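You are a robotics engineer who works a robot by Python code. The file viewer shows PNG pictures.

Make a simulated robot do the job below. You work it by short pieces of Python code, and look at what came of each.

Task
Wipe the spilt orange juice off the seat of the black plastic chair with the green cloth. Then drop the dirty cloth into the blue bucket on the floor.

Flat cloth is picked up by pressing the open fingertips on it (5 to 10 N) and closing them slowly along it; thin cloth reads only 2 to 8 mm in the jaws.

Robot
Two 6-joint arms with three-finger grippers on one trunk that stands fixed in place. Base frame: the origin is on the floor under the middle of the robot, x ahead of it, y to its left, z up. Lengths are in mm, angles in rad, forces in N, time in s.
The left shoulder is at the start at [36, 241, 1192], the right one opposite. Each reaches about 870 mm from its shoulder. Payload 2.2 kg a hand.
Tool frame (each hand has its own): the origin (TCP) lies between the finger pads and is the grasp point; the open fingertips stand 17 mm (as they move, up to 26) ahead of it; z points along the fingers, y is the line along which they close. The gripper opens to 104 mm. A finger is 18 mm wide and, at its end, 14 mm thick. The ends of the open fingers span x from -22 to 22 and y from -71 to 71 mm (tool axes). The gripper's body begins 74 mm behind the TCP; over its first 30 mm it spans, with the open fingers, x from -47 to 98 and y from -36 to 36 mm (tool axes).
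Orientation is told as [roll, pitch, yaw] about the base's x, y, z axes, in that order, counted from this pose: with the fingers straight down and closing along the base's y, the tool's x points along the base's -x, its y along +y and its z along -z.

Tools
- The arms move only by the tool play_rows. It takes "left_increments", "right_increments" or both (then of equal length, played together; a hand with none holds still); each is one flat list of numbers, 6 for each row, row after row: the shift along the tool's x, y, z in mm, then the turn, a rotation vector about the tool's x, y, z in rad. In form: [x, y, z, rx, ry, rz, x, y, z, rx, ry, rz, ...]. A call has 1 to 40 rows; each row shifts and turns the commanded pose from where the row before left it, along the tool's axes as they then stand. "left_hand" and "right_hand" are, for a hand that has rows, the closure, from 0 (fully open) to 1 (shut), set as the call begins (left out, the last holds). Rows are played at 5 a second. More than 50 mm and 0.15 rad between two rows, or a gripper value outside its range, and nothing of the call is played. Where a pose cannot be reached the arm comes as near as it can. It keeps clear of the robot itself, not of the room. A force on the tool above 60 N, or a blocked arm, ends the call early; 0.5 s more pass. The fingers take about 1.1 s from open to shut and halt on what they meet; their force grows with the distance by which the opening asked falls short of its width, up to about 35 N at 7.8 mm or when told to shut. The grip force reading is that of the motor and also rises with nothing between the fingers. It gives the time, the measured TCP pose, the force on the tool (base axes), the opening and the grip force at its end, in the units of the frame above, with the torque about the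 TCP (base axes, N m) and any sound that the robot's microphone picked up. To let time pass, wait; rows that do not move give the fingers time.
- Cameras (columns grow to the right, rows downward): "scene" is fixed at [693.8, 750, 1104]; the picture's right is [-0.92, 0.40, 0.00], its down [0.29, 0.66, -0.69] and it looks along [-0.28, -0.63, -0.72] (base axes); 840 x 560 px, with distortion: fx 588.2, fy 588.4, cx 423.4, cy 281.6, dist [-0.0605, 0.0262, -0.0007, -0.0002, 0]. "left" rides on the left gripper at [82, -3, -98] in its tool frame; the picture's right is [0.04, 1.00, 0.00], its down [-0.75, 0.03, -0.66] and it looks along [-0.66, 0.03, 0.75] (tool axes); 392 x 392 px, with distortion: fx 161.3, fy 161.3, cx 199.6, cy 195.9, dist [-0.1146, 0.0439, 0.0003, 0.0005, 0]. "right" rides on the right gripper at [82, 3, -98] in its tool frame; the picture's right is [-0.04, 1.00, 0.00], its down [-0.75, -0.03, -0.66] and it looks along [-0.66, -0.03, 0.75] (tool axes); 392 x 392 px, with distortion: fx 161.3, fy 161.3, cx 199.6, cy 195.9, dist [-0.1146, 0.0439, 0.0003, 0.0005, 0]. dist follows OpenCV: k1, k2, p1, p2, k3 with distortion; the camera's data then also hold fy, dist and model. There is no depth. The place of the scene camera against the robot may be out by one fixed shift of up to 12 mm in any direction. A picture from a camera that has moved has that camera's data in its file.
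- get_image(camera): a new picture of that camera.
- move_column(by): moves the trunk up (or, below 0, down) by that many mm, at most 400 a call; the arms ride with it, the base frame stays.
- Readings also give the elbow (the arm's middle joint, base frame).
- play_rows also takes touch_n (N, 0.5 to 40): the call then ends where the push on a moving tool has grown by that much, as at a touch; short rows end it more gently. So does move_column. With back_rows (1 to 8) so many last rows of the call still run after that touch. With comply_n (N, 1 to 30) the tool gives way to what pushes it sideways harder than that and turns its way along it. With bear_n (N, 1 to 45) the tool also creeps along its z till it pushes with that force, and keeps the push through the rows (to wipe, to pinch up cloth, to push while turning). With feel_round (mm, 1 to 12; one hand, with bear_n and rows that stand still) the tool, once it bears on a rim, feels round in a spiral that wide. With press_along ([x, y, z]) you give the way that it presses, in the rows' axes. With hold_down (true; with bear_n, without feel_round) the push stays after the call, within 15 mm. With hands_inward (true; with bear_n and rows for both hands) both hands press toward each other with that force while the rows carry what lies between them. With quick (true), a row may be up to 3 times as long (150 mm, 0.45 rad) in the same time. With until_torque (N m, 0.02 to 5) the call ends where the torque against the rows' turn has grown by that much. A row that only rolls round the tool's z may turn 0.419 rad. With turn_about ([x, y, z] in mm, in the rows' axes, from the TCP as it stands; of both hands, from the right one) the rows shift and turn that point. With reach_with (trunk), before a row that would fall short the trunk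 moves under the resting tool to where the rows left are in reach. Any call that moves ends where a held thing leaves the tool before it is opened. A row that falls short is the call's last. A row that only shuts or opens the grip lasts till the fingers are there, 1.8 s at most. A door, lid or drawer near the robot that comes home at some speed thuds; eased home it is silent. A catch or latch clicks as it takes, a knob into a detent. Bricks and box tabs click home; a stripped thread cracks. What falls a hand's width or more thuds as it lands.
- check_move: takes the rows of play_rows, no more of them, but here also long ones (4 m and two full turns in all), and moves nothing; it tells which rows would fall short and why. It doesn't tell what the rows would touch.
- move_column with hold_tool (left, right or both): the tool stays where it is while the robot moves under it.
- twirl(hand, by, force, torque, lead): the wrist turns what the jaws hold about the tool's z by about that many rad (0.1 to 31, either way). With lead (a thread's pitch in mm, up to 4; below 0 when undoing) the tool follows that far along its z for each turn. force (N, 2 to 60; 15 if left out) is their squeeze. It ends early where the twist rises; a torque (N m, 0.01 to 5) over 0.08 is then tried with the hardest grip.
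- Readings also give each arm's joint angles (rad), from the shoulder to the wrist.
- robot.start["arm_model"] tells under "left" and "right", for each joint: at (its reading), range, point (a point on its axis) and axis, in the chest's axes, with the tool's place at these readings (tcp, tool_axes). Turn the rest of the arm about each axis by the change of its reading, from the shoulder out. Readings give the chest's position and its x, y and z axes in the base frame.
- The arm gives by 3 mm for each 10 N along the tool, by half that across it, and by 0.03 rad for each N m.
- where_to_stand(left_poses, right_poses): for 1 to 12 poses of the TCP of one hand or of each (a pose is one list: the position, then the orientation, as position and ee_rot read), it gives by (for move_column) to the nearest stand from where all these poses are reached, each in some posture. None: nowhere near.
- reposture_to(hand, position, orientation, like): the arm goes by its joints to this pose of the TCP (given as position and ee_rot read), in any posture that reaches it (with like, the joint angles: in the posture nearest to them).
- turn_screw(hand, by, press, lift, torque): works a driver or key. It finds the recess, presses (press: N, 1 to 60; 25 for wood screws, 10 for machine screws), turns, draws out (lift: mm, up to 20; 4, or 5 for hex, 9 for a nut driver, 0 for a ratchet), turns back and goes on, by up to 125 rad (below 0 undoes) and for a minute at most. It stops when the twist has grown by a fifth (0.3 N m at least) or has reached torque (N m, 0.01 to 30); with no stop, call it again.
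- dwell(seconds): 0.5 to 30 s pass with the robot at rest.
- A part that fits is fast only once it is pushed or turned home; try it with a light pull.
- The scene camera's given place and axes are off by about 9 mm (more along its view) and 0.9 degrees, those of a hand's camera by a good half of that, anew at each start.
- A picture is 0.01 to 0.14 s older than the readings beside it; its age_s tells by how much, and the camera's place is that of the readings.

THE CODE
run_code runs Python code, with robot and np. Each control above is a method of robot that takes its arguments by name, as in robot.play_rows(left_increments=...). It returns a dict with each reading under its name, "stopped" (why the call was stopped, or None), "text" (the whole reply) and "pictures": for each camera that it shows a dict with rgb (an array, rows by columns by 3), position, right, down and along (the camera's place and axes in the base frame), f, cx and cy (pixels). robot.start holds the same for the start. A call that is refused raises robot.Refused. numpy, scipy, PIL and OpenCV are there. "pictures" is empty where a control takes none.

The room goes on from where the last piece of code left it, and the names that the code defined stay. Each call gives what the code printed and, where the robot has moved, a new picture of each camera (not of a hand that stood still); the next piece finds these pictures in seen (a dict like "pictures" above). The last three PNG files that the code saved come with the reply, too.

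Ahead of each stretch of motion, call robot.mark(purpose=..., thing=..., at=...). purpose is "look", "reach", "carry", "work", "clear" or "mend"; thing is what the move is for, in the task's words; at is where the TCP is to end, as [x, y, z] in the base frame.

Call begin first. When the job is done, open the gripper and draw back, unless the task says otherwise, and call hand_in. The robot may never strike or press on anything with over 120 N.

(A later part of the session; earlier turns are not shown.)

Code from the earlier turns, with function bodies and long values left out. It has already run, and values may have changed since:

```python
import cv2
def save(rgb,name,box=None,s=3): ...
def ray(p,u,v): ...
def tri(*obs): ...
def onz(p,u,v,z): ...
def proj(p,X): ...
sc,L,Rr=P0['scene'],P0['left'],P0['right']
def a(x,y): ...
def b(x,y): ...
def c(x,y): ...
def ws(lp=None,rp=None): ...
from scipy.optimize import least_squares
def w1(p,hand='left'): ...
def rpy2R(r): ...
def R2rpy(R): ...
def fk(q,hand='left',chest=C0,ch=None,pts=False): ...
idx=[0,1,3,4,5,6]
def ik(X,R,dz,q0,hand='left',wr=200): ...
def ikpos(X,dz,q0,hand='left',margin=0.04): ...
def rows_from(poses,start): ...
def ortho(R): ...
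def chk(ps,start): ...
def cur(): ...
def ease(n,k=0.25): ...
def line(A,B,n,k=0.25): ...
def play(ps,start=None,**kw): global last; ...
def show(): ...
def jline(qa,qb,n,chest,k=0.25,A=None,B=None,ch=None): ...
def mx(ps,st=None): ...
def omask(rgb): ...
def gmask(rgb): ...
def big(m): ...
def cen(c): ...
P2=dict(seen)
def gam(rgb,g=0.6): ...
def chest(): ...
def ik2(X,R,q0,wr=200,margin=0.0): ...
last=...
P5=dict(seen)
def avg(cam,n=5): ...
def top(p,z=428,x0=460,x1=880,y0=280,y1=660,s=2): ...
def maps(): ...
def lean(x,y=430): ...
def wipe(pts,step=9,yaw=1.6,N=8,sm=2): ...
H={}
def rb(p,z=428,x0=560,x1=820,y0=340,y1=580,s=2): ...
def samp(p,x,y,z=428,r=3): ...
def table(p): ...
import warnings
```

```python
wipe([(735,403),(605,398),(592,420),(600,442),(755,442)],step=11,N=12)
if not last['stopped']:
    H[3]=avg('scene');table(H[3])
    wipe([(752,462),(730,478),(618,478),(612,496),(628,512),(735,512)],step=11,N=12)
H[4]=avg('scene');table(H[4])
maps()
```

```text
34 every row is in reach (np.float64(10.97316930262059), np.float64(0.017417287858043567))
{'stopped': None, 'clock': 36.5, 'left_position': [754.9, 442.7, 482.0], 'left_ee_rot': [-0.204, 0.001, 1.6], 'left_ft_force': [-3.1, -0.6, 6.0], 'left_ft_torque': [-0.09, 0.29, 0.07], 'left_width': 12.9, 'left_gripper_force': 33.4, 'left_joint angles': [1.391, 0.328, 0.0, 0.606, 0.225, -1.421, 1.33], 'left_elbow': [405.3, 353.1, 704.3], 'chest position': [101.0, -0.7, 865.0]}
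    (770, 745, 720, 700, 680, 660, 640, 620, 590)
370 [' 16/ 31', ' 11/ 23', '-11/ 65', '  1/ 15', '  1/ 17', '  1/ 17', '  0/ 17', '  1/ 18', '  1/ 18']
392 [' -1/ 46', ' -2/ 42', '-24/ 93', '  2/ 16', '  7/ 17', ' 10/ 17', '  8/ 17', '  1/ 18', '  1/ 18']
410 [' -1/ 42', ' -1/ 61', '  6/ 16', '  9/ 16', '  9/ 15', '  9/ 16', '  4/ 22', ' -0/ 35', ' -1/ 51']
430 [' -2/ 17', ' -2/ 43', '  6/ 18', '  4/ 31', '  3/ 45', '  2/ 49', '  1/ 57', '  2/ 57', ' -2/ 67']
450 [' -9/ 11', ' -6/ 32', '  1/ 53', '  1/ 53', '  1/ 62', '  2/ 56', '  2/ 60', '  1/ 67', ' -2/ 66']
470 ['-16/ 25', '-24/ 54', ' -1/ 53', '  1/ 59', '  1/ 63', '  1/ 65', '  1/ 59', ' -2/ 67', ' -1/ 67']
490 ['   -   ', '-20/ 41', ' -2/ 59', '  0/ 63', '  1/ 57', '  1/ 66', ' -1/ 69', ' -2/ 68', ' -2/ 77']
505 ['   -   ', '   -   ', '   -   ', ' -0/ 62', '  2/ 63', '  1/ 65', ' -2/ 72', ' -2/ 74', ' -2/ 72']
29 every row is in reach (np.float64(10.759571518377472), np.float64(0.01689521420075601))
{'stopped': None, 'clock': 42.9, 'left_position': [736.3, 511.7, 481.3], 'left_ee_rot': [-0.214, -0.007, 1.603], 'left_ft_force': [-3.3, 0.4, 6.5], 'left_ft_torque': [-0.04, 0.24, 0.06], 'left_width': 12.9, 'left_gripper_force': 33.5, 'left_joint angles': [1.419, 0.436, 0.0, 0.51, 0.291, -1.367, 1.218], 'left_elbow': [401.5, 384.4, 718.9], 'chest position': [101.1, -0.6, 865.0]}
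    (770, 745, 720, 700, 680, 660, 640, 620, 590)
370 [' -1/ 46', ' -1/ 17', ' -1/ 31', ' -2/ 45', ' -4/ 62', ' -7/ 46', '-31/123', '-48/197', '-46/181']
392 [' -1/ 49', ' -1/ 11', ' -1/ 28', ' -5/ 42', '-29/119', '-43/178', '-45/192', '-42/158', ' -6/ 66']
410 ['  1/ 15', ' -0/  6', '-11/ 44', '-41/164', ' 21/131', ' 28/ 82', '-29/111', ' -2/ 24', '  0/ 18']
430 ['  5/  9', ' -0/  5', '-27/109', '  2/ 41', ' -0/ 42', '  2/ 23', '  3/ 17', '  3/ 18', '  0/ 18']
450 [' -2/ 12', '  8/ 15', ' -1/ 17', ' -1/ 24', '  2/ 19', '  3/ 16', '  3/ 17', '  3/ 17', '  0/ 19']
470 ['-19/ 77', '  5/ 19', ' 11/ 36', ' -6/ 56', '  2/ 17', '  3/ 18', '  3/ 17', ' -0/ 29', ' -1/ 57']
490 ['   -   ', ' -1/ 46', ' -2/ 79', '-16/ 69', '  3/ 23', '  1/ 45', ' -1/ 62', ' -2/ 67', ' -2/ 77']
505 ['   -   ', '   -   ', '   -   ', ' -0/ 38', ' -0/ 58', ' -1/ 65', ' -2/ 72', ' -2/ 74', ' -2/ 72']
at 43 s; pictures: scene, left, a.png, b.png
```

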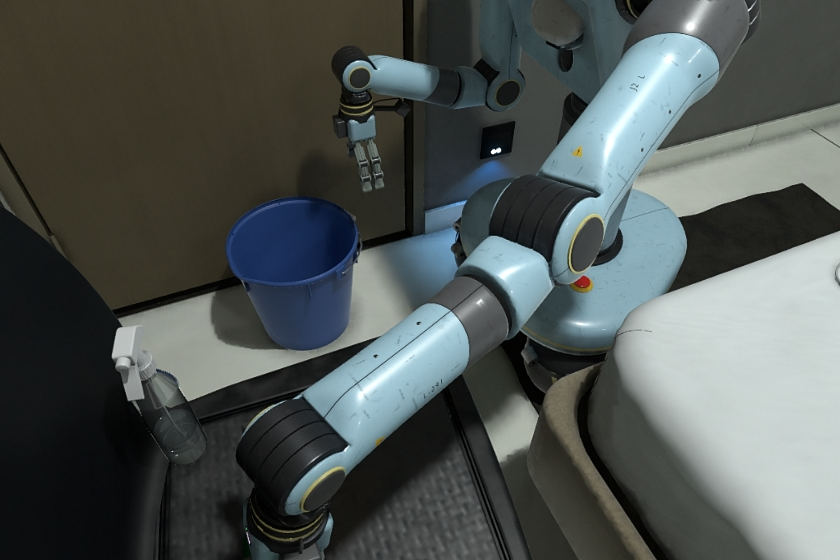

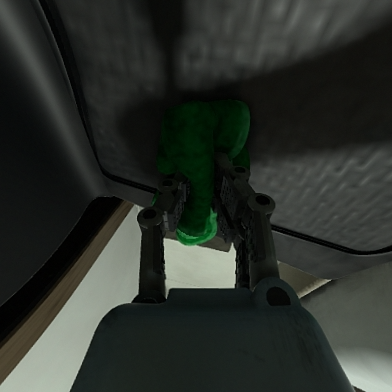

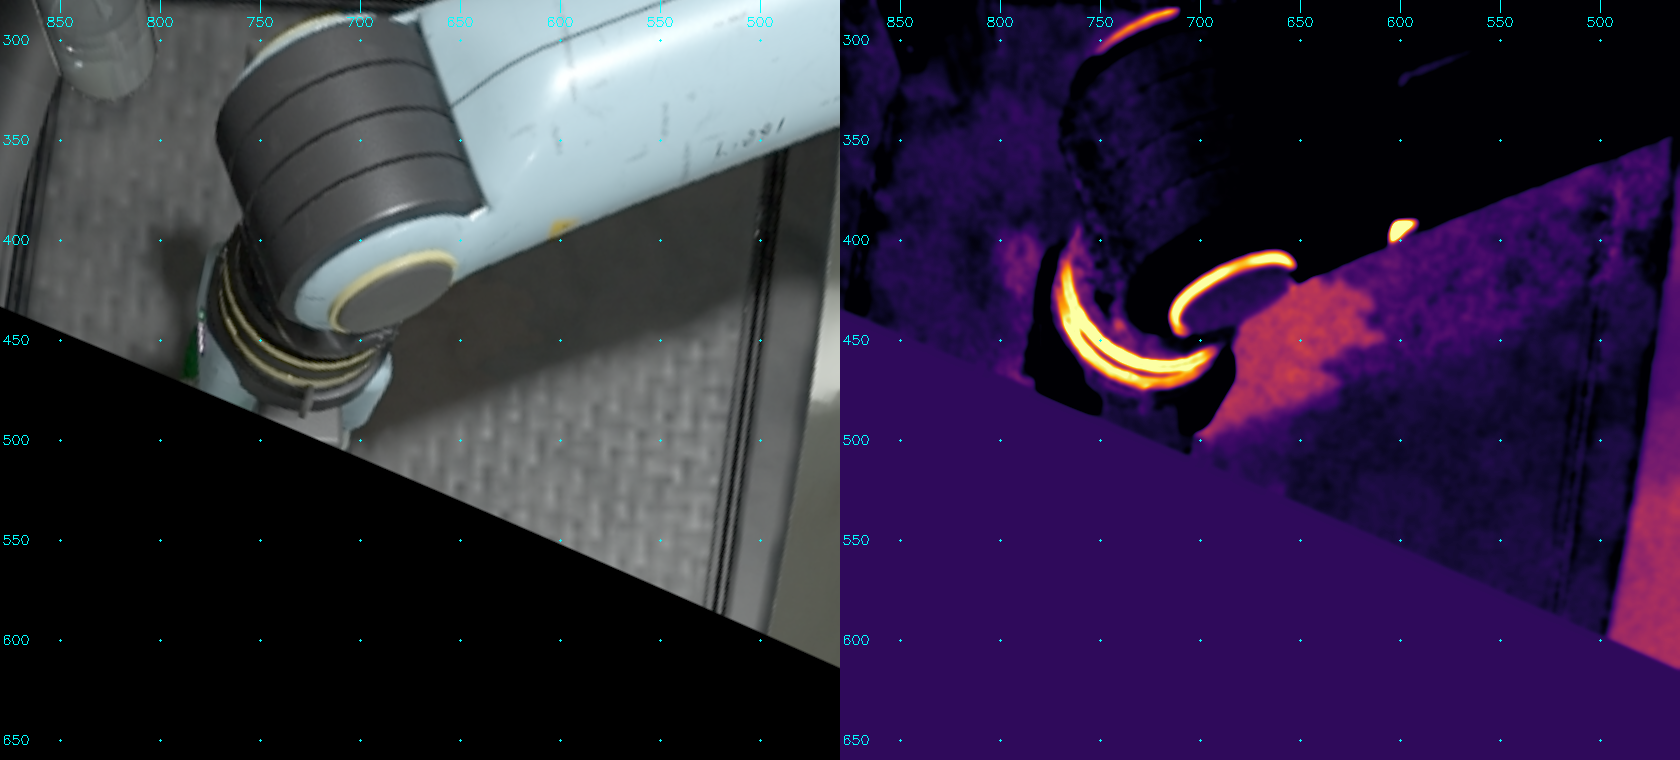

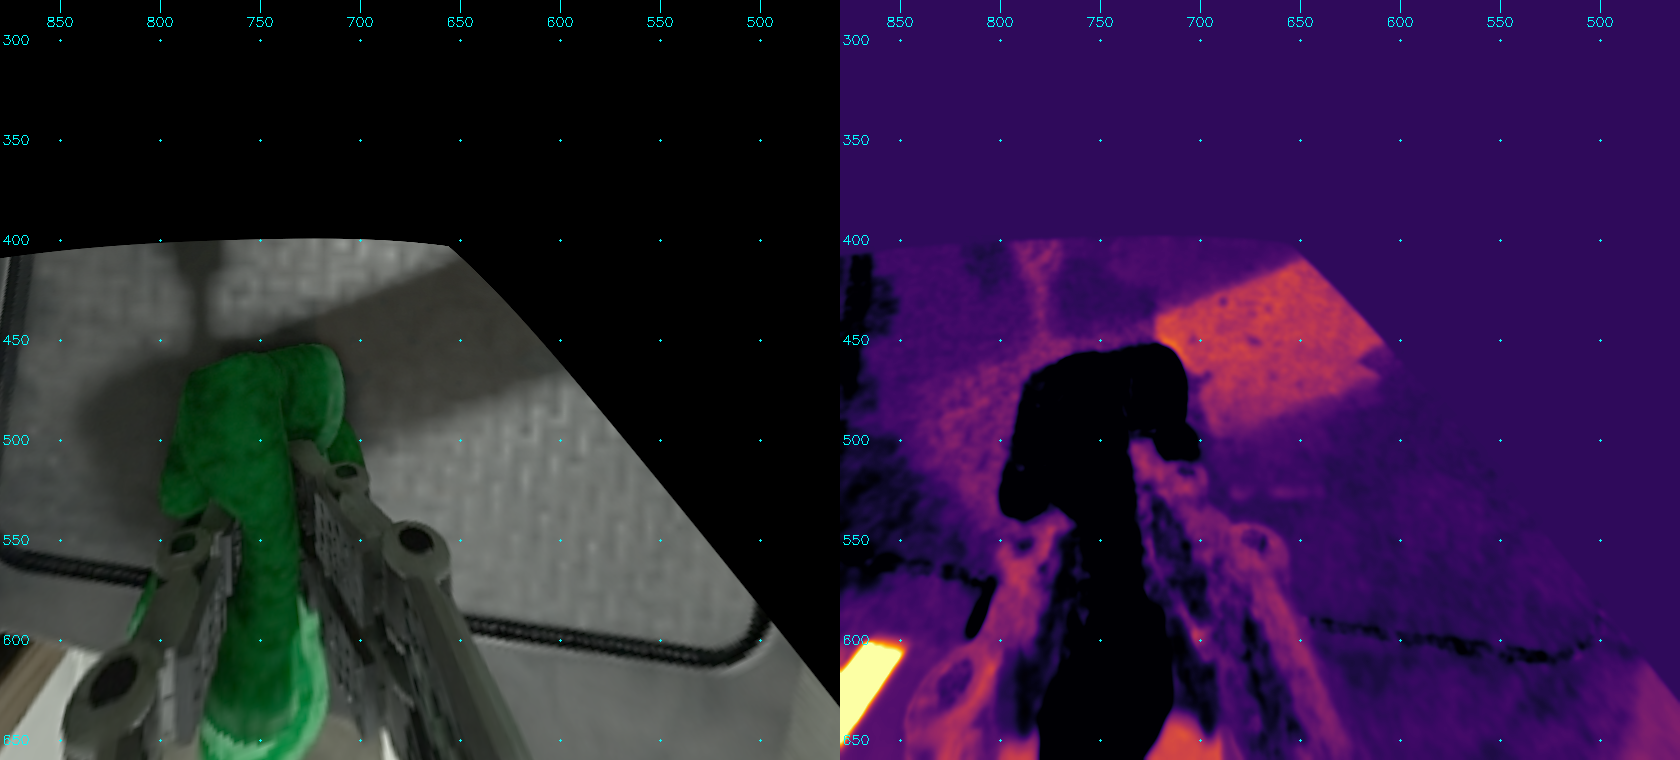

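```python
wipe([(720,525),(625,525),(606,502),(612,480),(735,474),(762,452)],step=11,N=12)
if not last['stopped']:
    H[5]=avg('scene');table(H[5]);H['l5']=avg('left')
    wipe([(745,440),(600,442),(590,427),(600,412),(764,418)],step=11,N=12)
H[6]=avg('scene');table(H[6])
save(top(H[5]),'c.png',None,1)
maps()
```

```text
30 every row is in reach (np.float64(11.087555453723438), np.float64(0.017261265014384297))
{'stopped': None, 'clock': 49.3, 'left_position': [764.2, 452.1, 480.4], 'left_ee_rot': [-0.212, -0.001, 1.594], 'left_ft_force': [-3.2, 2.8, 7.7], 'left_ft_torque': [0.01, 0.31, 0.08], 'left_width': 12.9, 'left_gripper_force': 33.3, 'left_joint angles': [1.468, 0.333, 0.0, 0.454, 0.218, -1.337, 1.286], 'left_elbow': [417.6, 357.1, 725.4], 'chest position': [100.9, -0.7, 865.1]}
    (770, 745, 720, 700, 680, 660, 640, 620, 590)
370 [' -0/  7', ' -1/ 24', '  0/ 14', '  1/ 16', '  1/ 17', '  1/ 18', '  0/ 17', '  1/ 18', '  1/ 18']
392 [' 10/ 33', '  6/ 51', '-19/ 84', '  1/ 17', '  1/ 17', '  2/ 17', '  1/ 17', '  1/ 18', '  1/ 18']
410 [' -2/ 59', ' -9/ 63', '  1/ 15', '  1/ 16', '  0/ 15', '  1/ 16', '  0/ 19', '  0/ 32', ' -1/ 51']
430 [' -1/ 29', ' -2/ 49', '  1/ 16', '  0/ 22', ' -1/ 36', ' -2/ 46', ' -2/ 56', ' -1/ 59', ' -2/ 67']
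450 [' -1/  8', ' -5/ 29', ' -1/ 50', ' -2/ 54', ' -1/ 63', ' -2/ 58', ' -1/ 62', ' -2/ 69', ' -2/ 67']
470 ['-13/ 32', '-12/ 14', ' -2/ 54', ' -1/ 60', ' -1/ 65', ' -1/ 67', ' -2/ 61', ' -2/ 68', ' -1/ 67']
490 ['   -   ', '-13/ 16', ' -1/ 59', ' -2/ 64', ' -1/ 59', ' -1/ 68', ' -2/ 69', ' -2/ 68', ' -2/ 77']
505 ['   -   ', '   -   ', '   -   ', ' -2/ 63', ' -1/ 65', ' -2/ 66', ' -2/ 72', ' -2/ 74', ' -2/ 72']
34 every row is in reach (np.float64(11.006064420234514), np.float64(0.01753548361565021))
{'stopped': None, 'clock': 56.5, 'left_position': [765.0, 417.7, 482.6], 'left_ee_rot': [-0.205, 0.004, 1.601], 'left_ft_force': [-3.6, -0.3, 7.1], 'left_ft_torque': [-0.06, 0.31, 0.03], 'left_width': 12.9, 'left_gripper_force': 32.7, 'left_joint angles': [1.407, 0.286, 0.0, 0.586, 0.199, -1.412, 1.36], 'left_elbow': [415.3, 337.3, 702.1], 'chest position': [100.9, -0.8, 865.1]}
    (770, 745, 720, 700, 680, 660, 640, 620, 590)
370 [' -2/ 72', '-13/ 66', '  1/ 15', '  1/ 15', '  1/ 17', '  1/ 17', '  1/ 16', '  1/ 18', '  1/ 18']
392 [' -1/ 28', ' -4/ 60', '  1/ 14', '  1/ 16', '  0/ 19', '  0/ 25', '  0/ 34', ' -0/ 48', ' -1/ 52']
410 [' -2/ 10', ' -4/ 27', ' -0/ 32', ' -1/ 43', ' -2/ 48', ' -2/ 54', ' -2/ 59', ' -1/ 63', ' -1/ 66']
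430 [' -8/ 43', '-15/ 18', ' -1/ 50', ' -2/ 54', ' -2/ 60', ' -2/ 55', ' -2/ 59', ' -1/ 60', ' -2/ 67']
450 ['-21/ 37', '-15/ 20', ' -1/ 57', ' -2/ 55', ' -1/ 64', ' -2/ 58', ' -1/ 62', ' -2/ 69', ' -2/ 67']
470 ['-17/ 40', '-21/ 24', ' -2/ 54', ' -1/ 60', ' -1/ 65', ' -1/ 67', ' -2/ 61', ' -2/ 67', ' -1/ 67']
490 ['   -   ', '-16/ 52', ' -1/ 59', ' -2/ 64', ' -1/ 59', ' -1/ 68', ' -2/ 69', ' -2/ 67', ' -2/ 77']
505 ['   -   ', '   -   ', '   -   ', ' -2/ 63', ' -1/ 65', ' -1/ 66', ' -2/ 72', ' -2/ 74', ' -2/ 72']
at 57 s; pictures: scene, left, c.png, a.png, b.png
```

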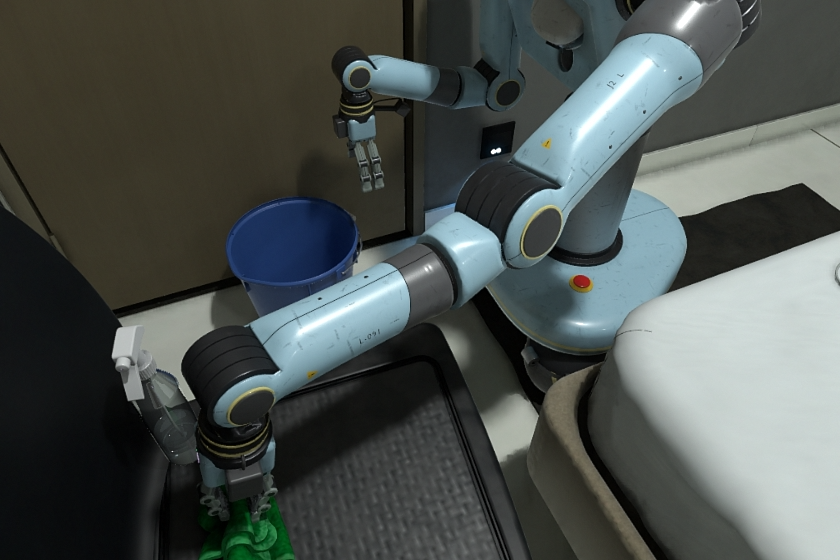

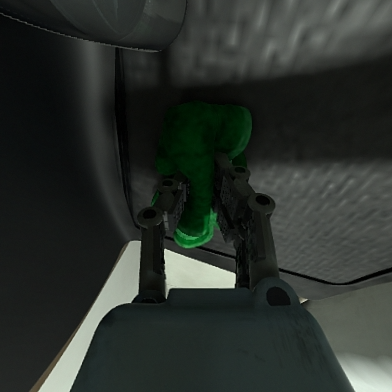

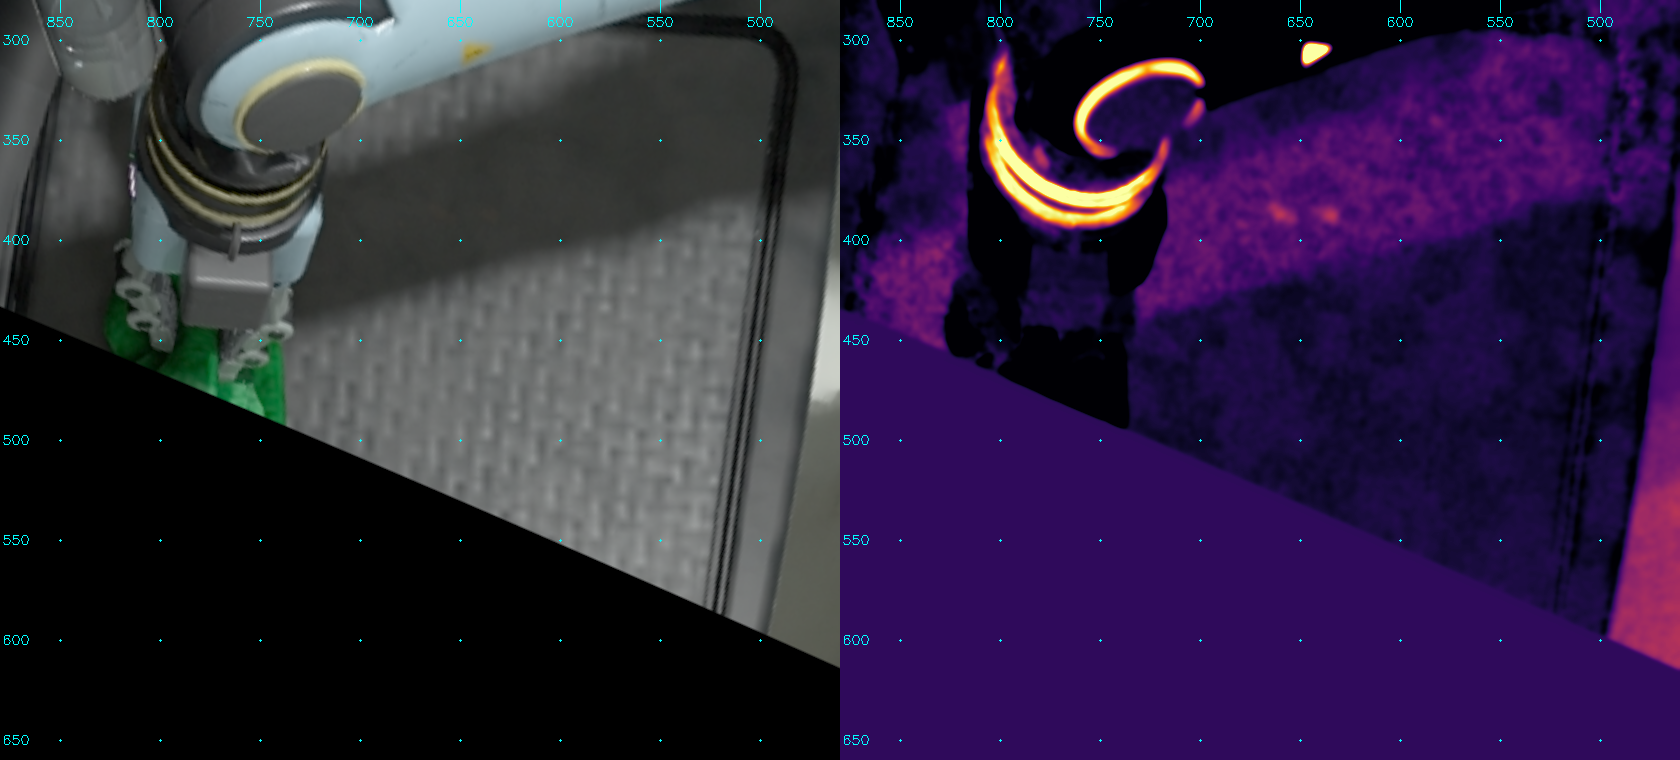

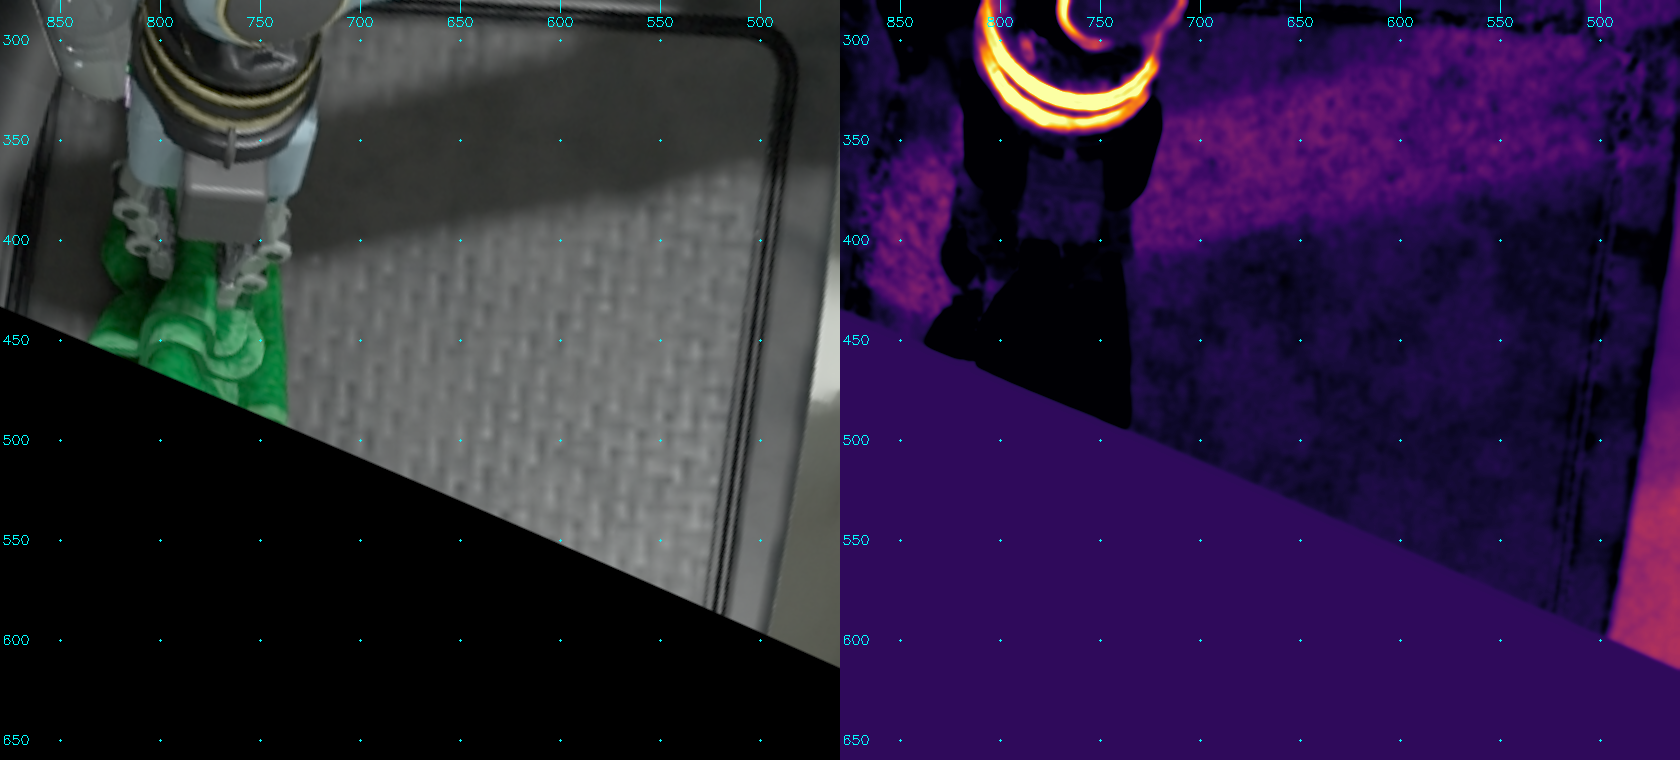

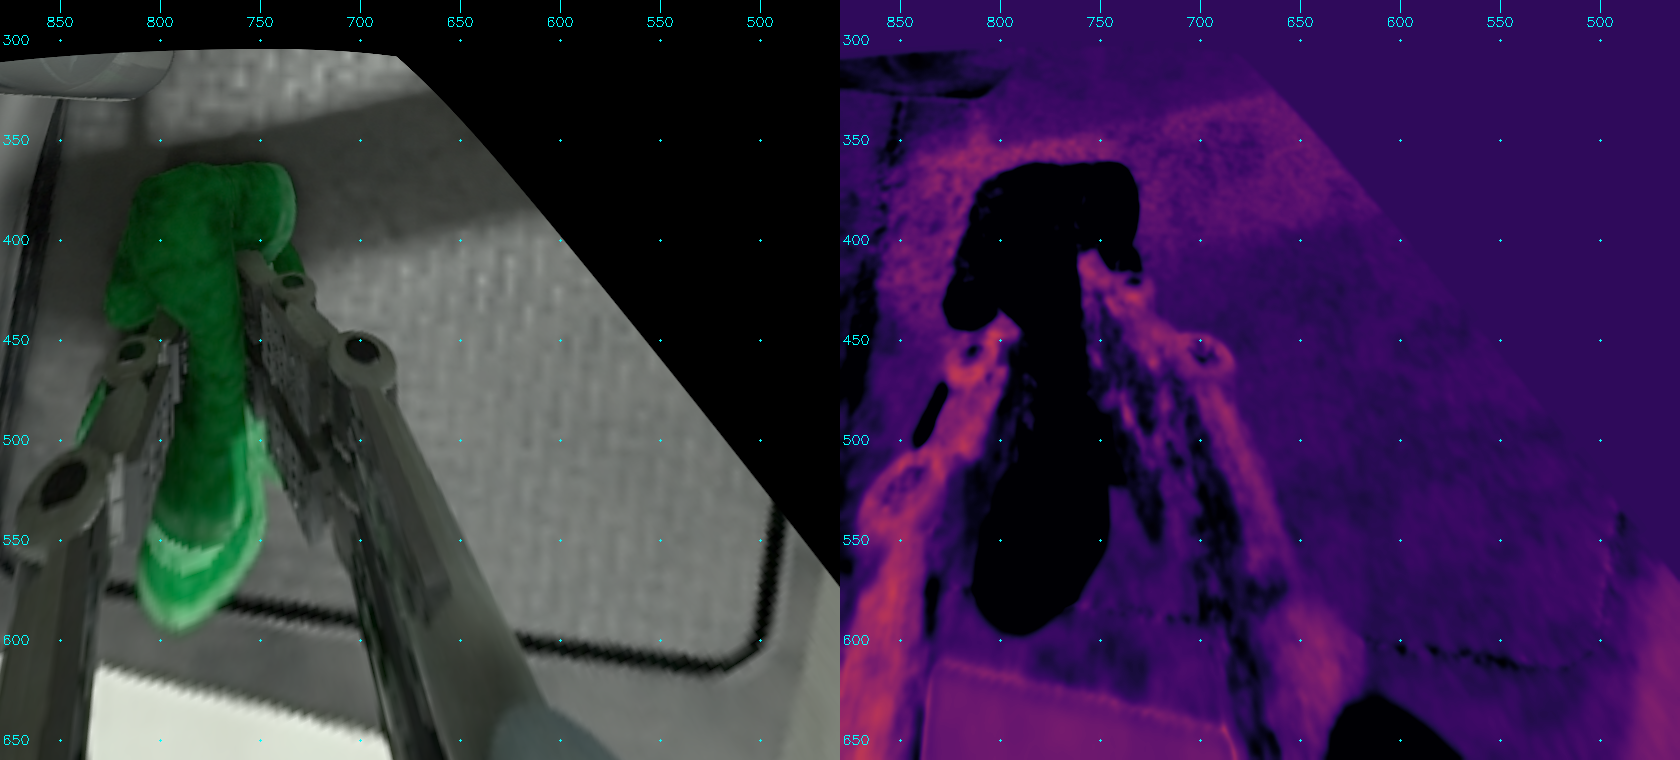

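```python
wipe([(735,405),(690,394),(598,390)],step=11,N=12)
H[7]=avg('scene');table(H[7])
maps()
```

```text
17 every row is in reach (np.float64(10.91971051985186), np.float64(0.017470028806027188))
{'stopped': None, 'clock': 60.3, 'left_position': [601.8, 391.2, 479.5], 'left_ee_rot': [-0.034, 0.002, 1.598], 'left_ft_force': [6.5, 1.8, 12.4], 'left_ft_torque': [-0.07, -0.33, 0.04], 'left_width': 12.9, 'left_gripper_force': 32.7, 'left_joint angles': [0.885, 0.384, 0.0, 1.496, 0.374, -1.95, 1.569], 'left_elbow': [296.3, 371.6, 586.9], 'chest position': [100.9, -0.9, 865.1]}
    (770, 745, 720, 700, 680, 660, 640, 620, 590)
370 [' -1/ 49', ' -1/ 46', '  1/ 17', '  1/ 14', '  1/ 14', '  1/  8', ' -1/ 10', ' -3/ 28', ' -2/ 24']
392 [' -1/ 49', ' -1/ 55', '  0/ 21', '  1/ 15', '  1/ 13', '  1/  9', ' -1/  1', ' -1/  7', ' -5/ 50']
410 [' -1/ 50', ' -1/ 55', ' -1/ 51', ' -0/ 36', ' -0/ 28', ' -2/  6', ' -2/  2', '-14/ 24', '-21/ 48']
430 [' -1/ 47', ' -1/ 52', ' -1/ 51', ' -1/ 54', ' -2/ 55', '-13/ 29', ' -5/ 10', '-26/ 28', '-24/ 48']
450 [' -1/ 57', ' -1/ 53', ' -1/ 58', ' -2/ 55', ' -1/ 62', ' -1/ 49', ' -4/ 10', '-20/ 62', '-16/ 17']
470 [' -1/ 58', ' -1/ 58', ' -1/ 54', ' -1/ 60', ' -1/ 64', ' -1/ 66', ' -1/ 34', ' -1/  8', ' -6/ 27']
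490 ['   -   ', ' -1/ 57', ' -2/ 60', ' -2/ 65', ' -1/ 59', ' -1/ 68', ' -2/ 68', ' -2/ 66', ' -2/ 77']
505 ['   -   ', '   -   ', '   -   ', ' -2/ 64', ' -1/ 66', ' -2/ 67', ' -2/ 72', ' -2/ 73', ' -2/ 72']
at 60 s; pictures: scene, left, a.png, b.png
```

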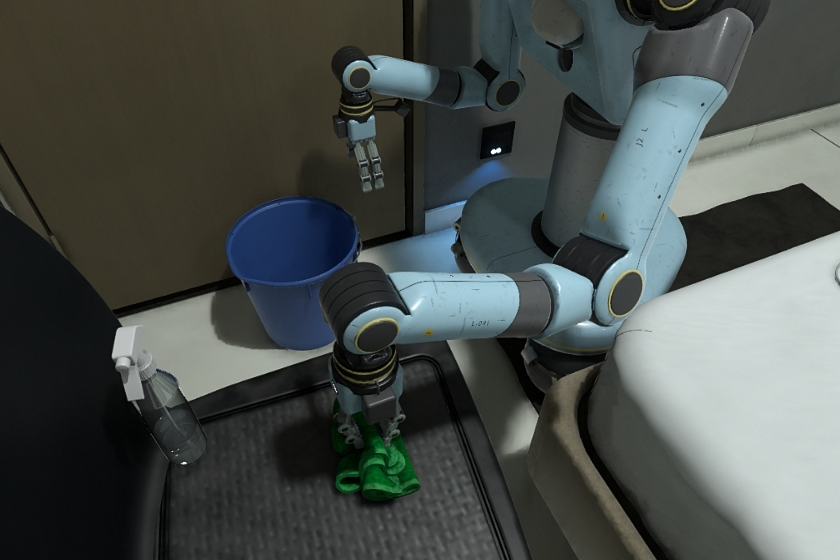

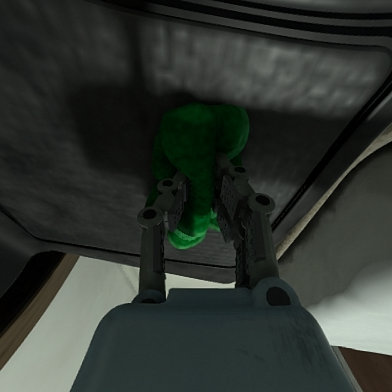

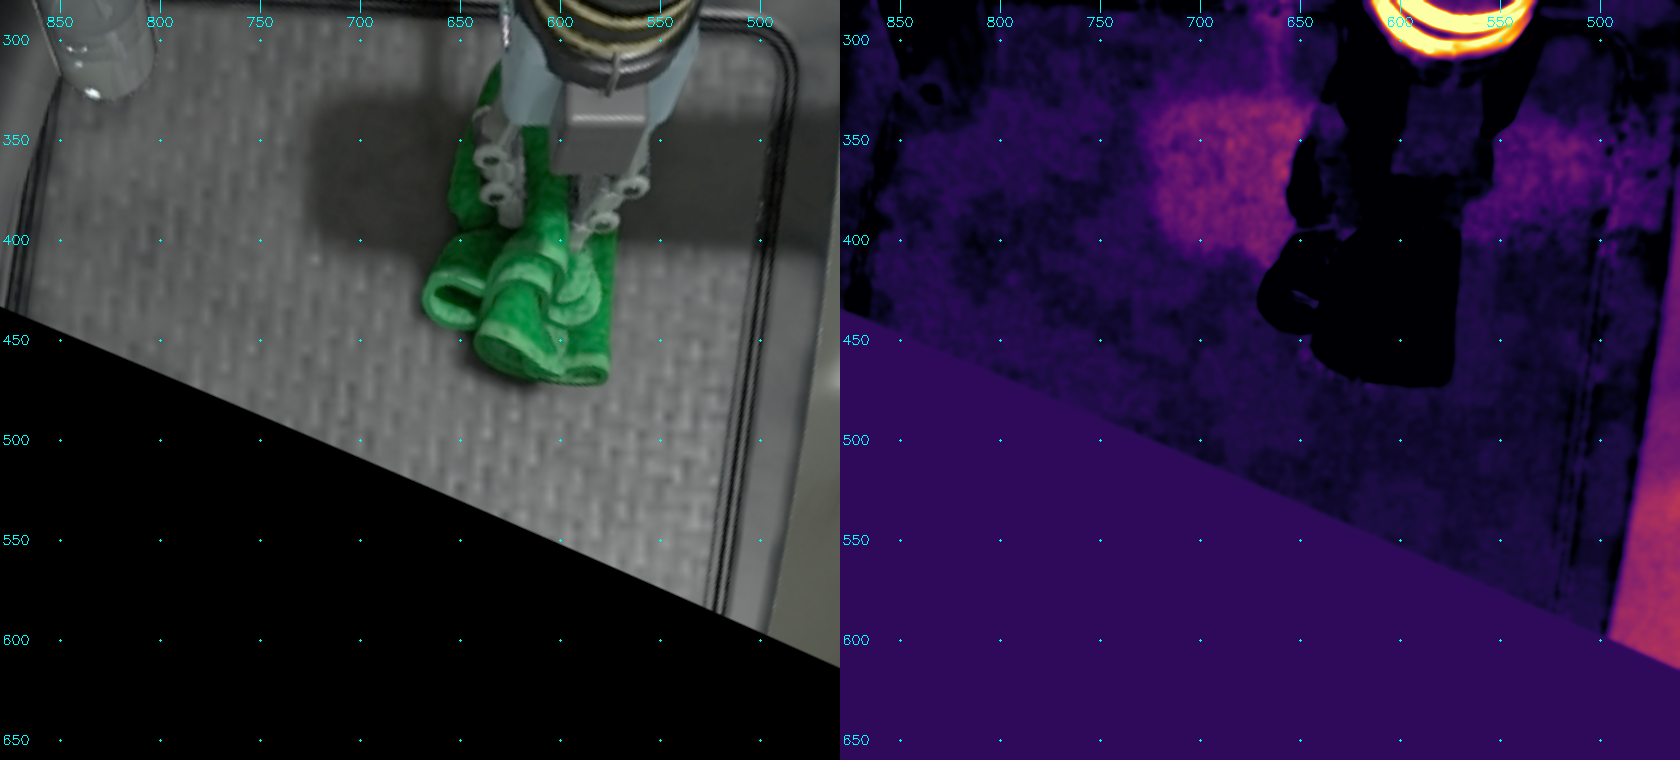

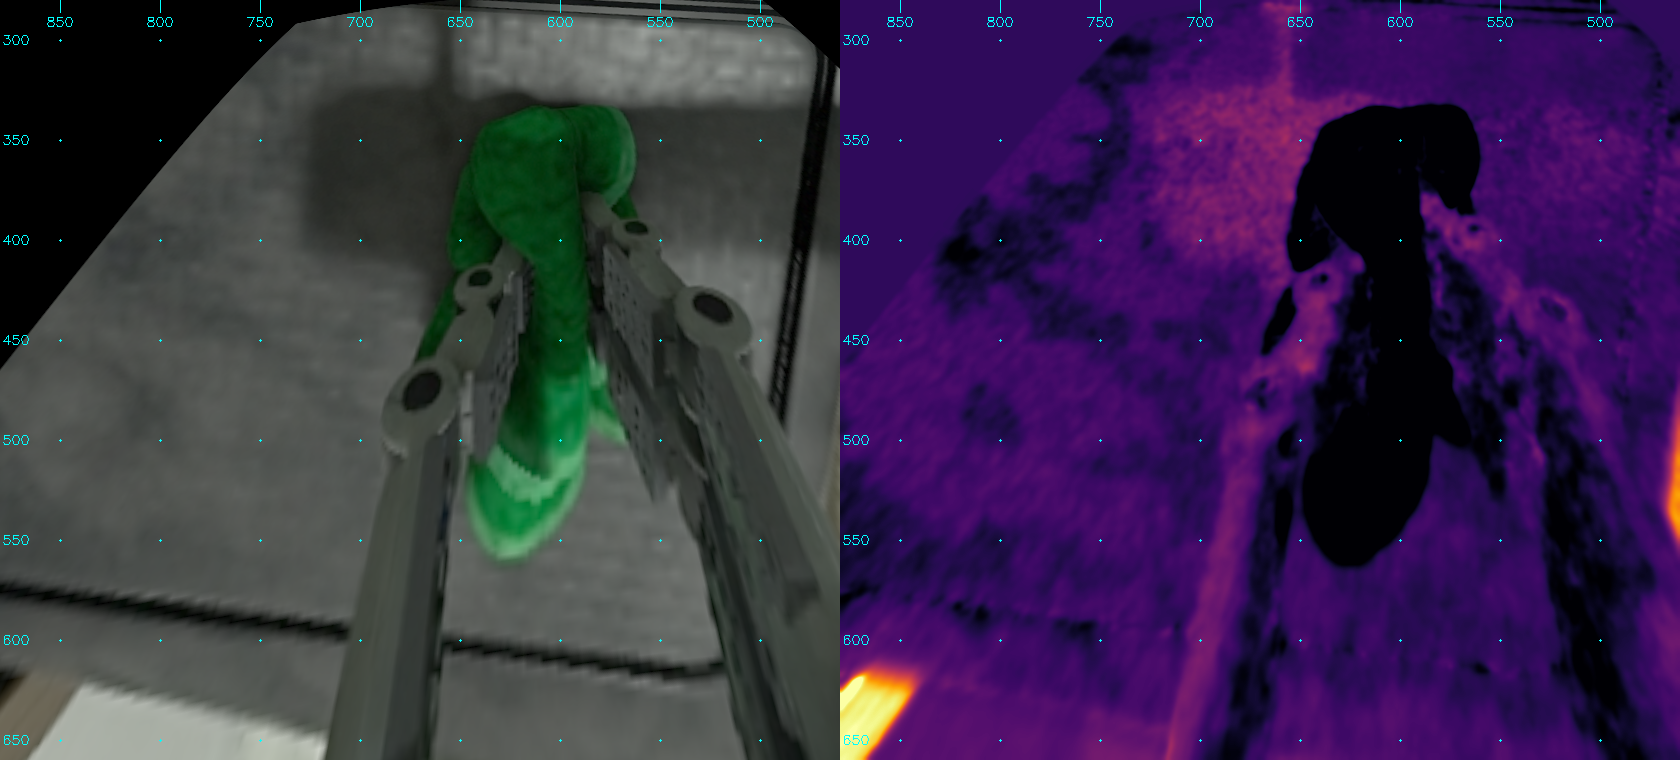

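```python
cc,ch=chest();qa=np.array(last['left_joint angles'])
# bucket rim fit from two cameras
def bmask(rgb):
    h=cv2.cvtColor(np.asarray(rgb).astype(np.uint8),cv2.COLOR_RGB2HSV)
    return ((h[...,0]>107)&(h[...,0]<125)&(h[...,1]>120)&(h[...,2]>25)).astype(np.uint8)
rimpts=[(Rr,x/2.5,y/2.5) for x,y in[(428,360),(613,350),(520,265),(520,445)]]+[(sc,x,y) for x,y in[(227,248),(359,234),(298,197),(285,285)]]+[(P2['right'],x,y) for x,y in [(148,208),(210,156),(210,254)]]
s=least_squares(lambda v:[np.hypot(*(np.array(ray(*o)[0]+ray(*o)[1]*(v[2]-o[0]['position'][2])/ray(*o)[1][2])[:2]-v[:2]))-v[3] for o in rimpts],[570,-217,255,135]);print('rim',s.x,s.fun)
qb=np.array([1.36,-0.335,0,0.22,1.2,-1.3,1.25])
def f(v):
    q=qb.copy();q[[0,4,5,6]]=v;X,R=fk(q,'left',cc,ch)
    return [X[0]-577,X[2]-420,200*(R[2,2]+0.28),200*R[2,1]]
qb[[0,4,5,6]]=least_squares(f,qb[[0,4,5,6]]).x
X,R,pp=fk(qb,'left',cc,ch,pts=True);print(qb,X,R,pp[[3,5]])
qm1=ik2(np.array([606,388,640.]),rpy2R([-0.42,0,1.6]),qa);print(qm1)
qm2=qb+[0.05,0.2,0,0.55,-0.5,-0.1,0.1]
A=cur();d0=A[0]-fk(qa,'left',cc,ch)[0]
n=26;ps=[]
for s_ in ease(n,0.3):
    q=(1-s_)**3*qa+3*(1-s_)**2*s_*qm1[0]+3*(1-s_)*s_**2*qm2+s_**3*qb
    X,R,pp=fk(q,'left',cc,ch,pts=True);ps.append((X+d0*(1-s_),ortho(R)));print(X,R[:,2],pp[5],q)
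print(mx(ps),chk(ps,A))
```

```text
rim [ 573.23 -215.71  259.42  139.46] [-2.53 -3.5   4.35 -4.2   3.58 -2.38 -0.46  0.43 -1.99  2.91  3.78]
[ 1.21 -0.34  0.    0.22  1.13 -1.29  1.12] [ 577.   -175.65  420.  ] [[-0.06 -0.98 -0.19]
 [-0.27  0.2  -0.94]
 [ 0.96 -0.   -0.28]] [[374.96 127.51 656.35]
 [618.44  23.83 479.4 ]]
(array([ 0.91,  0.59,  0.  ,  1.93,  0.63, -1.96,  1.81]), np.float64(0.0), np.float64(0.0))
[603.33 389.38 483.2 ] [ 0.04 -0.   -1.  ] [594.18 389.57 695.22] [ 0.89  0.39  0.    1.5   0.38 -1.95  1.57]
[605.05 390.11 489.32] [ 0.06 -0.   -1.  ] [592.45 390.33 701.17] [ 0.89  0.4   0.    1.52  0.39 -1.95  1.58]
[607.73 390.48 497.79] [ 0.08 -0.   -1.  ] [590.22 391.08 709.29] [ 0.89  0.4   0.    1.54  0.4  -1.95  1.59]
[611.56 389.69 507.7 ] [ 0.11 -0.01 -0.99] [587.99 391.48 718.6 ] [ 0.89  0.41  0.    1.56  0.42 -1.94  1.61]
[616.87 386.88 517.91] [ 0.14 -0.02 -0.99] [586.5  391.24 727.91] [ 0.9   0.42  0.    1.58  0.44 -1.94  1.62]
[624.13 381.15 527.18] [ 0.18 -0.04 -0.98] [586.7  390.11 735.89] [ 0.91  0.42  0.    1.59  0.47 -1.92  1.62]
[633.89 371.49 534.24] [ 0.21 -0.08 -0.97] [589.72 387.82 741.18] [ 0.93  0.41  0.    1.59  0.5  -1.9   1.62]
[646.28 357.16 537.89] [ 0.24 -0.13 -0.96] [596.42 383.96 742.42] [ 0.95  0.39  0.    1.56  0.52 -1.87  1.62]
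[660.   338.8  537.64] [ 0.25 -0.19 -0.95] [606.36 378.27 739.15] [ 0.97  0.36  0.    1.52  0.55 -1.84  1.6 ]
[674.35 316.26 534.05] [ 0.26 -0.25 -0.93] [618.88 370.08 731.7 ] [ 1.    0.32  0.    1.47  0.58 -1.8   1.57]
[688.47 289.22 527.65] [ 0.26 -0.33 -0.91] [633.21 358.65 720.43] [ 1.02  0.28  0.    1.4   0.61 -1.75  1.54]
[701.35 257.46 519.01] [ 0.25 -0.4  -0.88] [648.37 343.23 705.76] [ 1.05  0.23  0.    1.31  0.63 -1.71  1.51]
[711.86 220.96 508.73] [ 0.23 -0.48 -0.85] [663.24 323.28 688.19] [ 1.08  0.17  0.    1.22  0.66 -1.66  1.47]
[718.84 180.03 497.39] [ 0.2  -0.56 -0.81] [676.62 298.56 668.29] [ 1.1   0.11  0.    1.12  0.7  -1.61  1.43]
[721.21 135.37 485.58] [ 0.16 -0.63 -0.76] [687.26 269.26 646.69] [ 1.13  0.05  0.    1.01  0.73 -1.56  1.38]
[718.1   88.06 473.82] [ 0.11 -0.7  -0.71] [694.03 236.05 624.01] [ 1.15 -0.01  0.    0.9   0.77 -1.51  1.34]
[709.    39.54 462.57] [ 0.06 -0.76 -0.65] [696.   200.02 600.82] [ 1.17 -0.07  0.    0.79  0.81 -1.47  1.3 ]
[693.83  -8.55 452.18] [ 0.01 -0.81 -0.59] [692.61 162.65 577.57] [ 1.19 -0.13  0.    0.68  0.86 -1.42  1.25]
[673.4  -53.85 442.99] [-0.05 -0.85 -0.53] [683.85 126.15 554.92] [ 1.2  -0.18  0.    0.57  0.91 -1.39  1.22]
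[651.47 -91.07 435.81] [-0.09 -0.88 -0.47] [671.78  95.36 535.16] [ 1.21 -0.23  0.    0.47  0.96 -1.35  1.19]
[ 630.66 -119.86  430.43] [-0.13 -0.9  -0.42] [658.63  71.14 518.61] [ 1.22 -0.26  0.    0.39  1.   -1.33  1.16]
[ 612.51 -141.29  426.48] [-0.16 -0.92 -0.37] [646.03  52.96 505.09] [ 1.22 -0.29  0.    0.33  1.05 -1.32  1.15]
[ 597.86 -156.58  423.64] [-0.17 -0.93 -0.33] [635.14  39.97 494.47] [ 1.22 -0.31  0.    0.28  1.08 -1.3   1.14]
[ 587.05 -166.83  421.71] [-0.19 -0.93 -0.31] [626.67  31.27 486.69] [ 1.21 -0.32  0.    0.25  1.11 -1.3   1.13]
[ 580.12 -172.99  420.52] [-0.19 -0.94 -0.29] [621.03  26.07 481.67] [ 1.21 -0.33  0.    0.23  1.13 -1.29  1.12]
[ 577.   -175.65  420.  ] [-0.19 -0.94 -0.28] [618.44  23.83 479.4 ] [ 1.21 -0.34  0.    0.22  1.13 -1.29  1.12]
(np.float64(51.58166104744977), np.float64(0.09690242300819785)) left hand would fall short: row 24, 25, 26 (row 24: the arm is stretched; short by 9.0 mm and 0.017 rad; no clear posture reaches the last pose from here; with reach_with the robot looks for a place from which the rows are in reach)
at 60 s; pictures: scene
```

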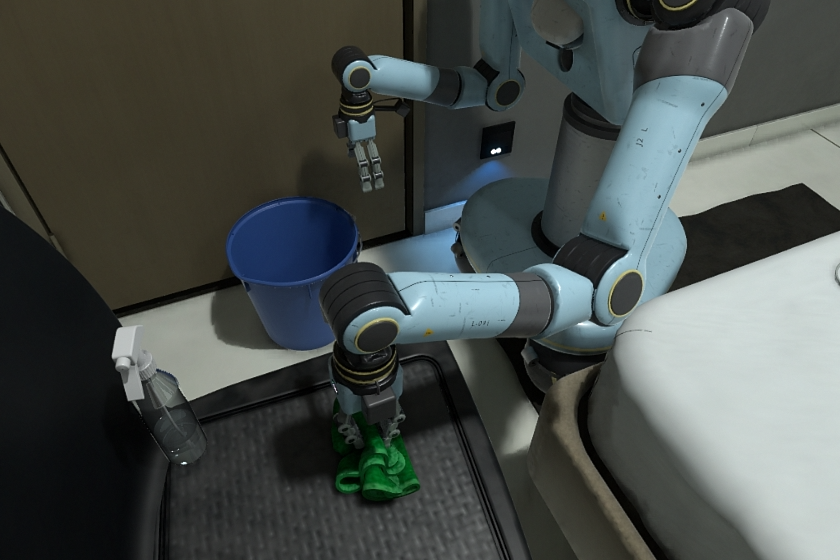

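```python
qb=np.array([1.2,-0.33,0,0.36,1.2,-1.3,1.15])
qb[[0,4,5,6]]=least_squares(f,qb[[0,4,5,6]]).x
XB=fk(qb,'left',cc,ch)[0]
def bez(s_,a_,b_,c_,d_): return (1-s_)**3*a_+3*(1-s_)**2*s_*b_+3*(1-s_)*s_**2*c_+s_**3*d_
def unpack(v):
    m1=np.zeros(7);m2=np.zeros(7);m1[idx]=v[:6];m2[idx]=v[6:];return m1,m2
def cost(v):
    m1,m2=unpack(v);r=[]
    for s_ in np.linspace(0.04,0.96,16):
        q=bez(s_,qa,m1,m2,qb);X,R=fk(q,'left',cc,ch)
        W=bez(s_,A[0],np.array([625,385,680.]),np.array([665,20,560.]),XB)
        r+=list((X-W)*[0.7,0.5,1])+[2000*min(0,q[5]+1.96),2000*min(0,q[3]-0.36),2000*min(0,q[1]+0.24+0.15*(q[0]-0.65))]
    return np.r_[r,25*(m1-(2*qa+qb)/3),25*(m2-(qa+2*qb)/3)]
m1,m2=unpack(least_squares(cost,np.r_[((2*qa+qb)/3)[idx],((qa+2*qb)/3)[idx]]).x)
n=28;ps=[]
for s_ in ease(n,0.22):
    q=bez(s_,qa,m1,m2,qb)
    X,R,pp=fk(q,'left',cc,ch,pts=True);ps.append((X+d0*(1-s_),ortho(R)));print(X,R[:,2],pp[5],q)
print(mx(ps),chk(ps,A))
```

```text
[604.06 388.66 484.09] [ 0.04 -0.01 -1.  ] [595.13 391.65 696.1 ] [ 0.89  0.39  0.    1.5   0.4  -1.95  1.57]
[607.07 387.84 492.45] [ 0.06 -0.04 -1.  ] [595.19 396.67 704.16] [ 0.9   0.41  0.    1.5   0.44 -1.95  1.56]
[610.97 385.61 504.51] [ 0.08 -0.08 -0.99] [595.21 403.43 715.4 ] [ 0.91  0.43  0.    1.51  0.51 -1.95  1.55]
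[615.02 380.97 519.26] [ 0.09 -0.14 -0.99] [595.28 410.9  728.44] [ 0.93  0.45  0.    1.51  0.59 -1.95  1.54]
[618.56 372.83 535.38] [ 0.11 -0.21 -0.97] [595.7  417.95 741.49] [ 0.95  0.47  0.    1.51  0.69 -1.96  1.53]
[621.17 360.31 551.23] [ 0.11 -0.3  -0.95] [597.07 423.41 752.42] [ 0.97  0.49  0.    1.51  0.8  -1.96  1.51]
[622.71 344.51 564.06] [ 0.11 -0.38 -0.92] [599.85 426.04 758.66] [ 0.99  0.49  0.    1.5   0.9  -1.96  1.5 ]
[623.63 326.51 573.3 ] [ 0.09 -0.47 -0.88] [604.14 425.73 759.89] [ 1.01  0.48  0.    1.48  0.99 -1.96  1.48]
[624.39 306.63 579.34] [ 0.07 -0.55 -0.83] [609.91 422.56 756.51] [ 1.02  0.46  0.    1.46  1.07 -1.96  1.46]
[625.27 285.05 582.53] [ 0.04 -0.62 -0.78] [616.99 416.5  748.93] [ 1.03  0.43  0.    1.43  1.13 -1.95  1.44]
[626.4  261.82 583.18] [ 0.01 -0.69 -0.73] [625.07 407.41 737.58] [ 1.03  0.4   0.    1.39  1.19 -1.95  1.43]
[627.79 236.94 581.59] [-0.03 -0.75 -0.67] [633.77 395.12 722.94] [ 1.04  0.36  0.    1.35  1.23 -1.94  1.41]
[629.35 210.36 577.99] [-0.06 -0.8  -0.6 ] [642.62 379.48 705.5 ] [ 1.04  0.31  0.    1.3   1.26 -1.92  1.39]
[630.89 182.03 572.61] [-0.09 -0.84 -0.53] [651.12 360.39 685.83] [ 1.05  0.26  0.    1.25  1.29 -1.91  1.38]
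[632.17 151.95 565.65] [-0.12 -0.88 -0.47] [658.74 337.84 664.54] [ 1.05  0.2   0.    1.19  1.31 -1.89  1.36]
[632.89 120.17 557.28] [-0.15 -0.9  -0.4 ] [664.96 311.97 642.26] [ 1.05  0.14  0.    1.12  1.31 -1.86  1.34]
[632.71  86.83 547.64] [-0.17 -0.92 -0.34] [669.33 283.07 619.65] [ 1.06  0.08  0.    1.06  1.31 -1.83  1.33]
[631.33  52.2  536.84] [-0.19 -0.94 -0.28] [671.46 251.62 597.33] [ 1.06  0.02  0.    0.98  1.31 -1.79  1.31]
[628.44  16.72 524.91] [-0.2  -0.95 -0.24] [671.07 218.28 575.86] [ 1.06 -0.04  0.    0.91  1.29 -1.75  1.29]
[623.83 -19.02 511.84] [-0.21 -0.96 -0.21] [668.03 183.86 555.7 ] [ 1.07 -0.1   0.    0.83  1.27 -1.7   1.27]
[617.41 -54.22 497.52] [-0.21 -0.96 -0.19] [662.35 149.36 537.2 ] [ 1.08 -0.15  0.    0.74  1.25 -1.64  1.26]
[609.25 -87.9  481.77] [-0.21 -0.96 -0.18] [654.23 115.85 520.52] [ 1.09 -0.2   0.    0.65  1.22 -1.58  1.24]
[ 600.33 -116.85  465.62] [-0.21 -0.96 -0.19] [644.8   86.57 506.66] [ 1.1  -0.25  0.    0.57  1.19 -1.52  1.22]
[ 592.32 -138.24  451.03] [-0.2  -0.96 -0.21] [635.94  64.45 496.36] [ 1.11 -0.28  0.    0.5   1.16 -1.46  1.21]
[ 585.84 -153.03  438.64] [-0.2  -0.95 -0.24] [628.48  48.69 488.91] [ 1.12 -0.3   0.    0.44  1.13 -1.41  1.2 ]
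[ 581.13 -162.48  429.06] [-0.2  -0.95 -0.26] [622.85  38.27 483.8 ] [ 1.13 -0.32  0.    0.4   1.12 -1.37  1.19]
[ 578.21 -167.81  422.74] [-0.19 -0.94 -0.27] [619.24  32.18 480.7 ] [ 1.14 -0.33  0.    0.37  1.1  -1.34  1.19]
[ 577.  -169.9  420. ] [-0.19 -0.94 -0.28] [617.71  29.73 479.41] [ 1.14 -0.33  0.    0.36  1.1  -1.33  1.19]
(np.float64(38.62036751892199), np.float64(0.10640152451073483)) every row is in reach
at 60 s; pictures: scene
```

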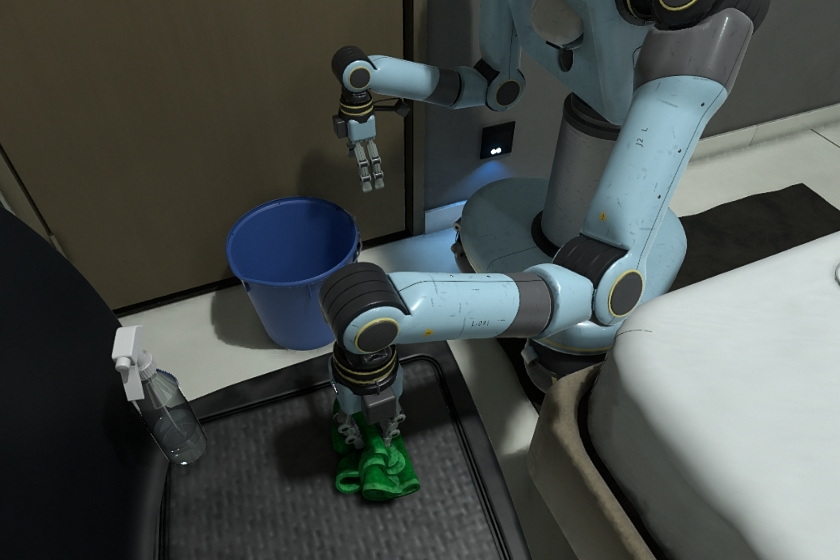

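```python
robot.mark(purpose='carry',thing='dirty cloth',at=[577,-170,420])
play(ps)
H[8]=avg('scene');save(top(H[8]),'a.png',None,1)
pr=robot.get_image(camera='right')['pictures']['right'];save(gam(pr['rgb'],.7),'b.png',None,2.5)
```

```text
{'stopped': None, 'clock': 66.3, 'left_position': [576.9, -170.5, 412.2], 'left_ee_rot': [0.061, 1.286, 1.431], 'left_ft_force': [-0.5, 0.1, -0.7], 'left_ft_torque': [0.02, -0.16, 0.01], 'left_width': 12.9, 'left_gripper_force': 32.3, 'left_joint angles': [1.223, -0.326, 0.0, 0.176, 1.15, -1.281, 1.107], 'left_elbow': [376.5, 132.0, 658.3], 'chest position': [101.1, 0.1, 865.2]}
at 67 s; pictures: scene, left, a.png, b.png
```

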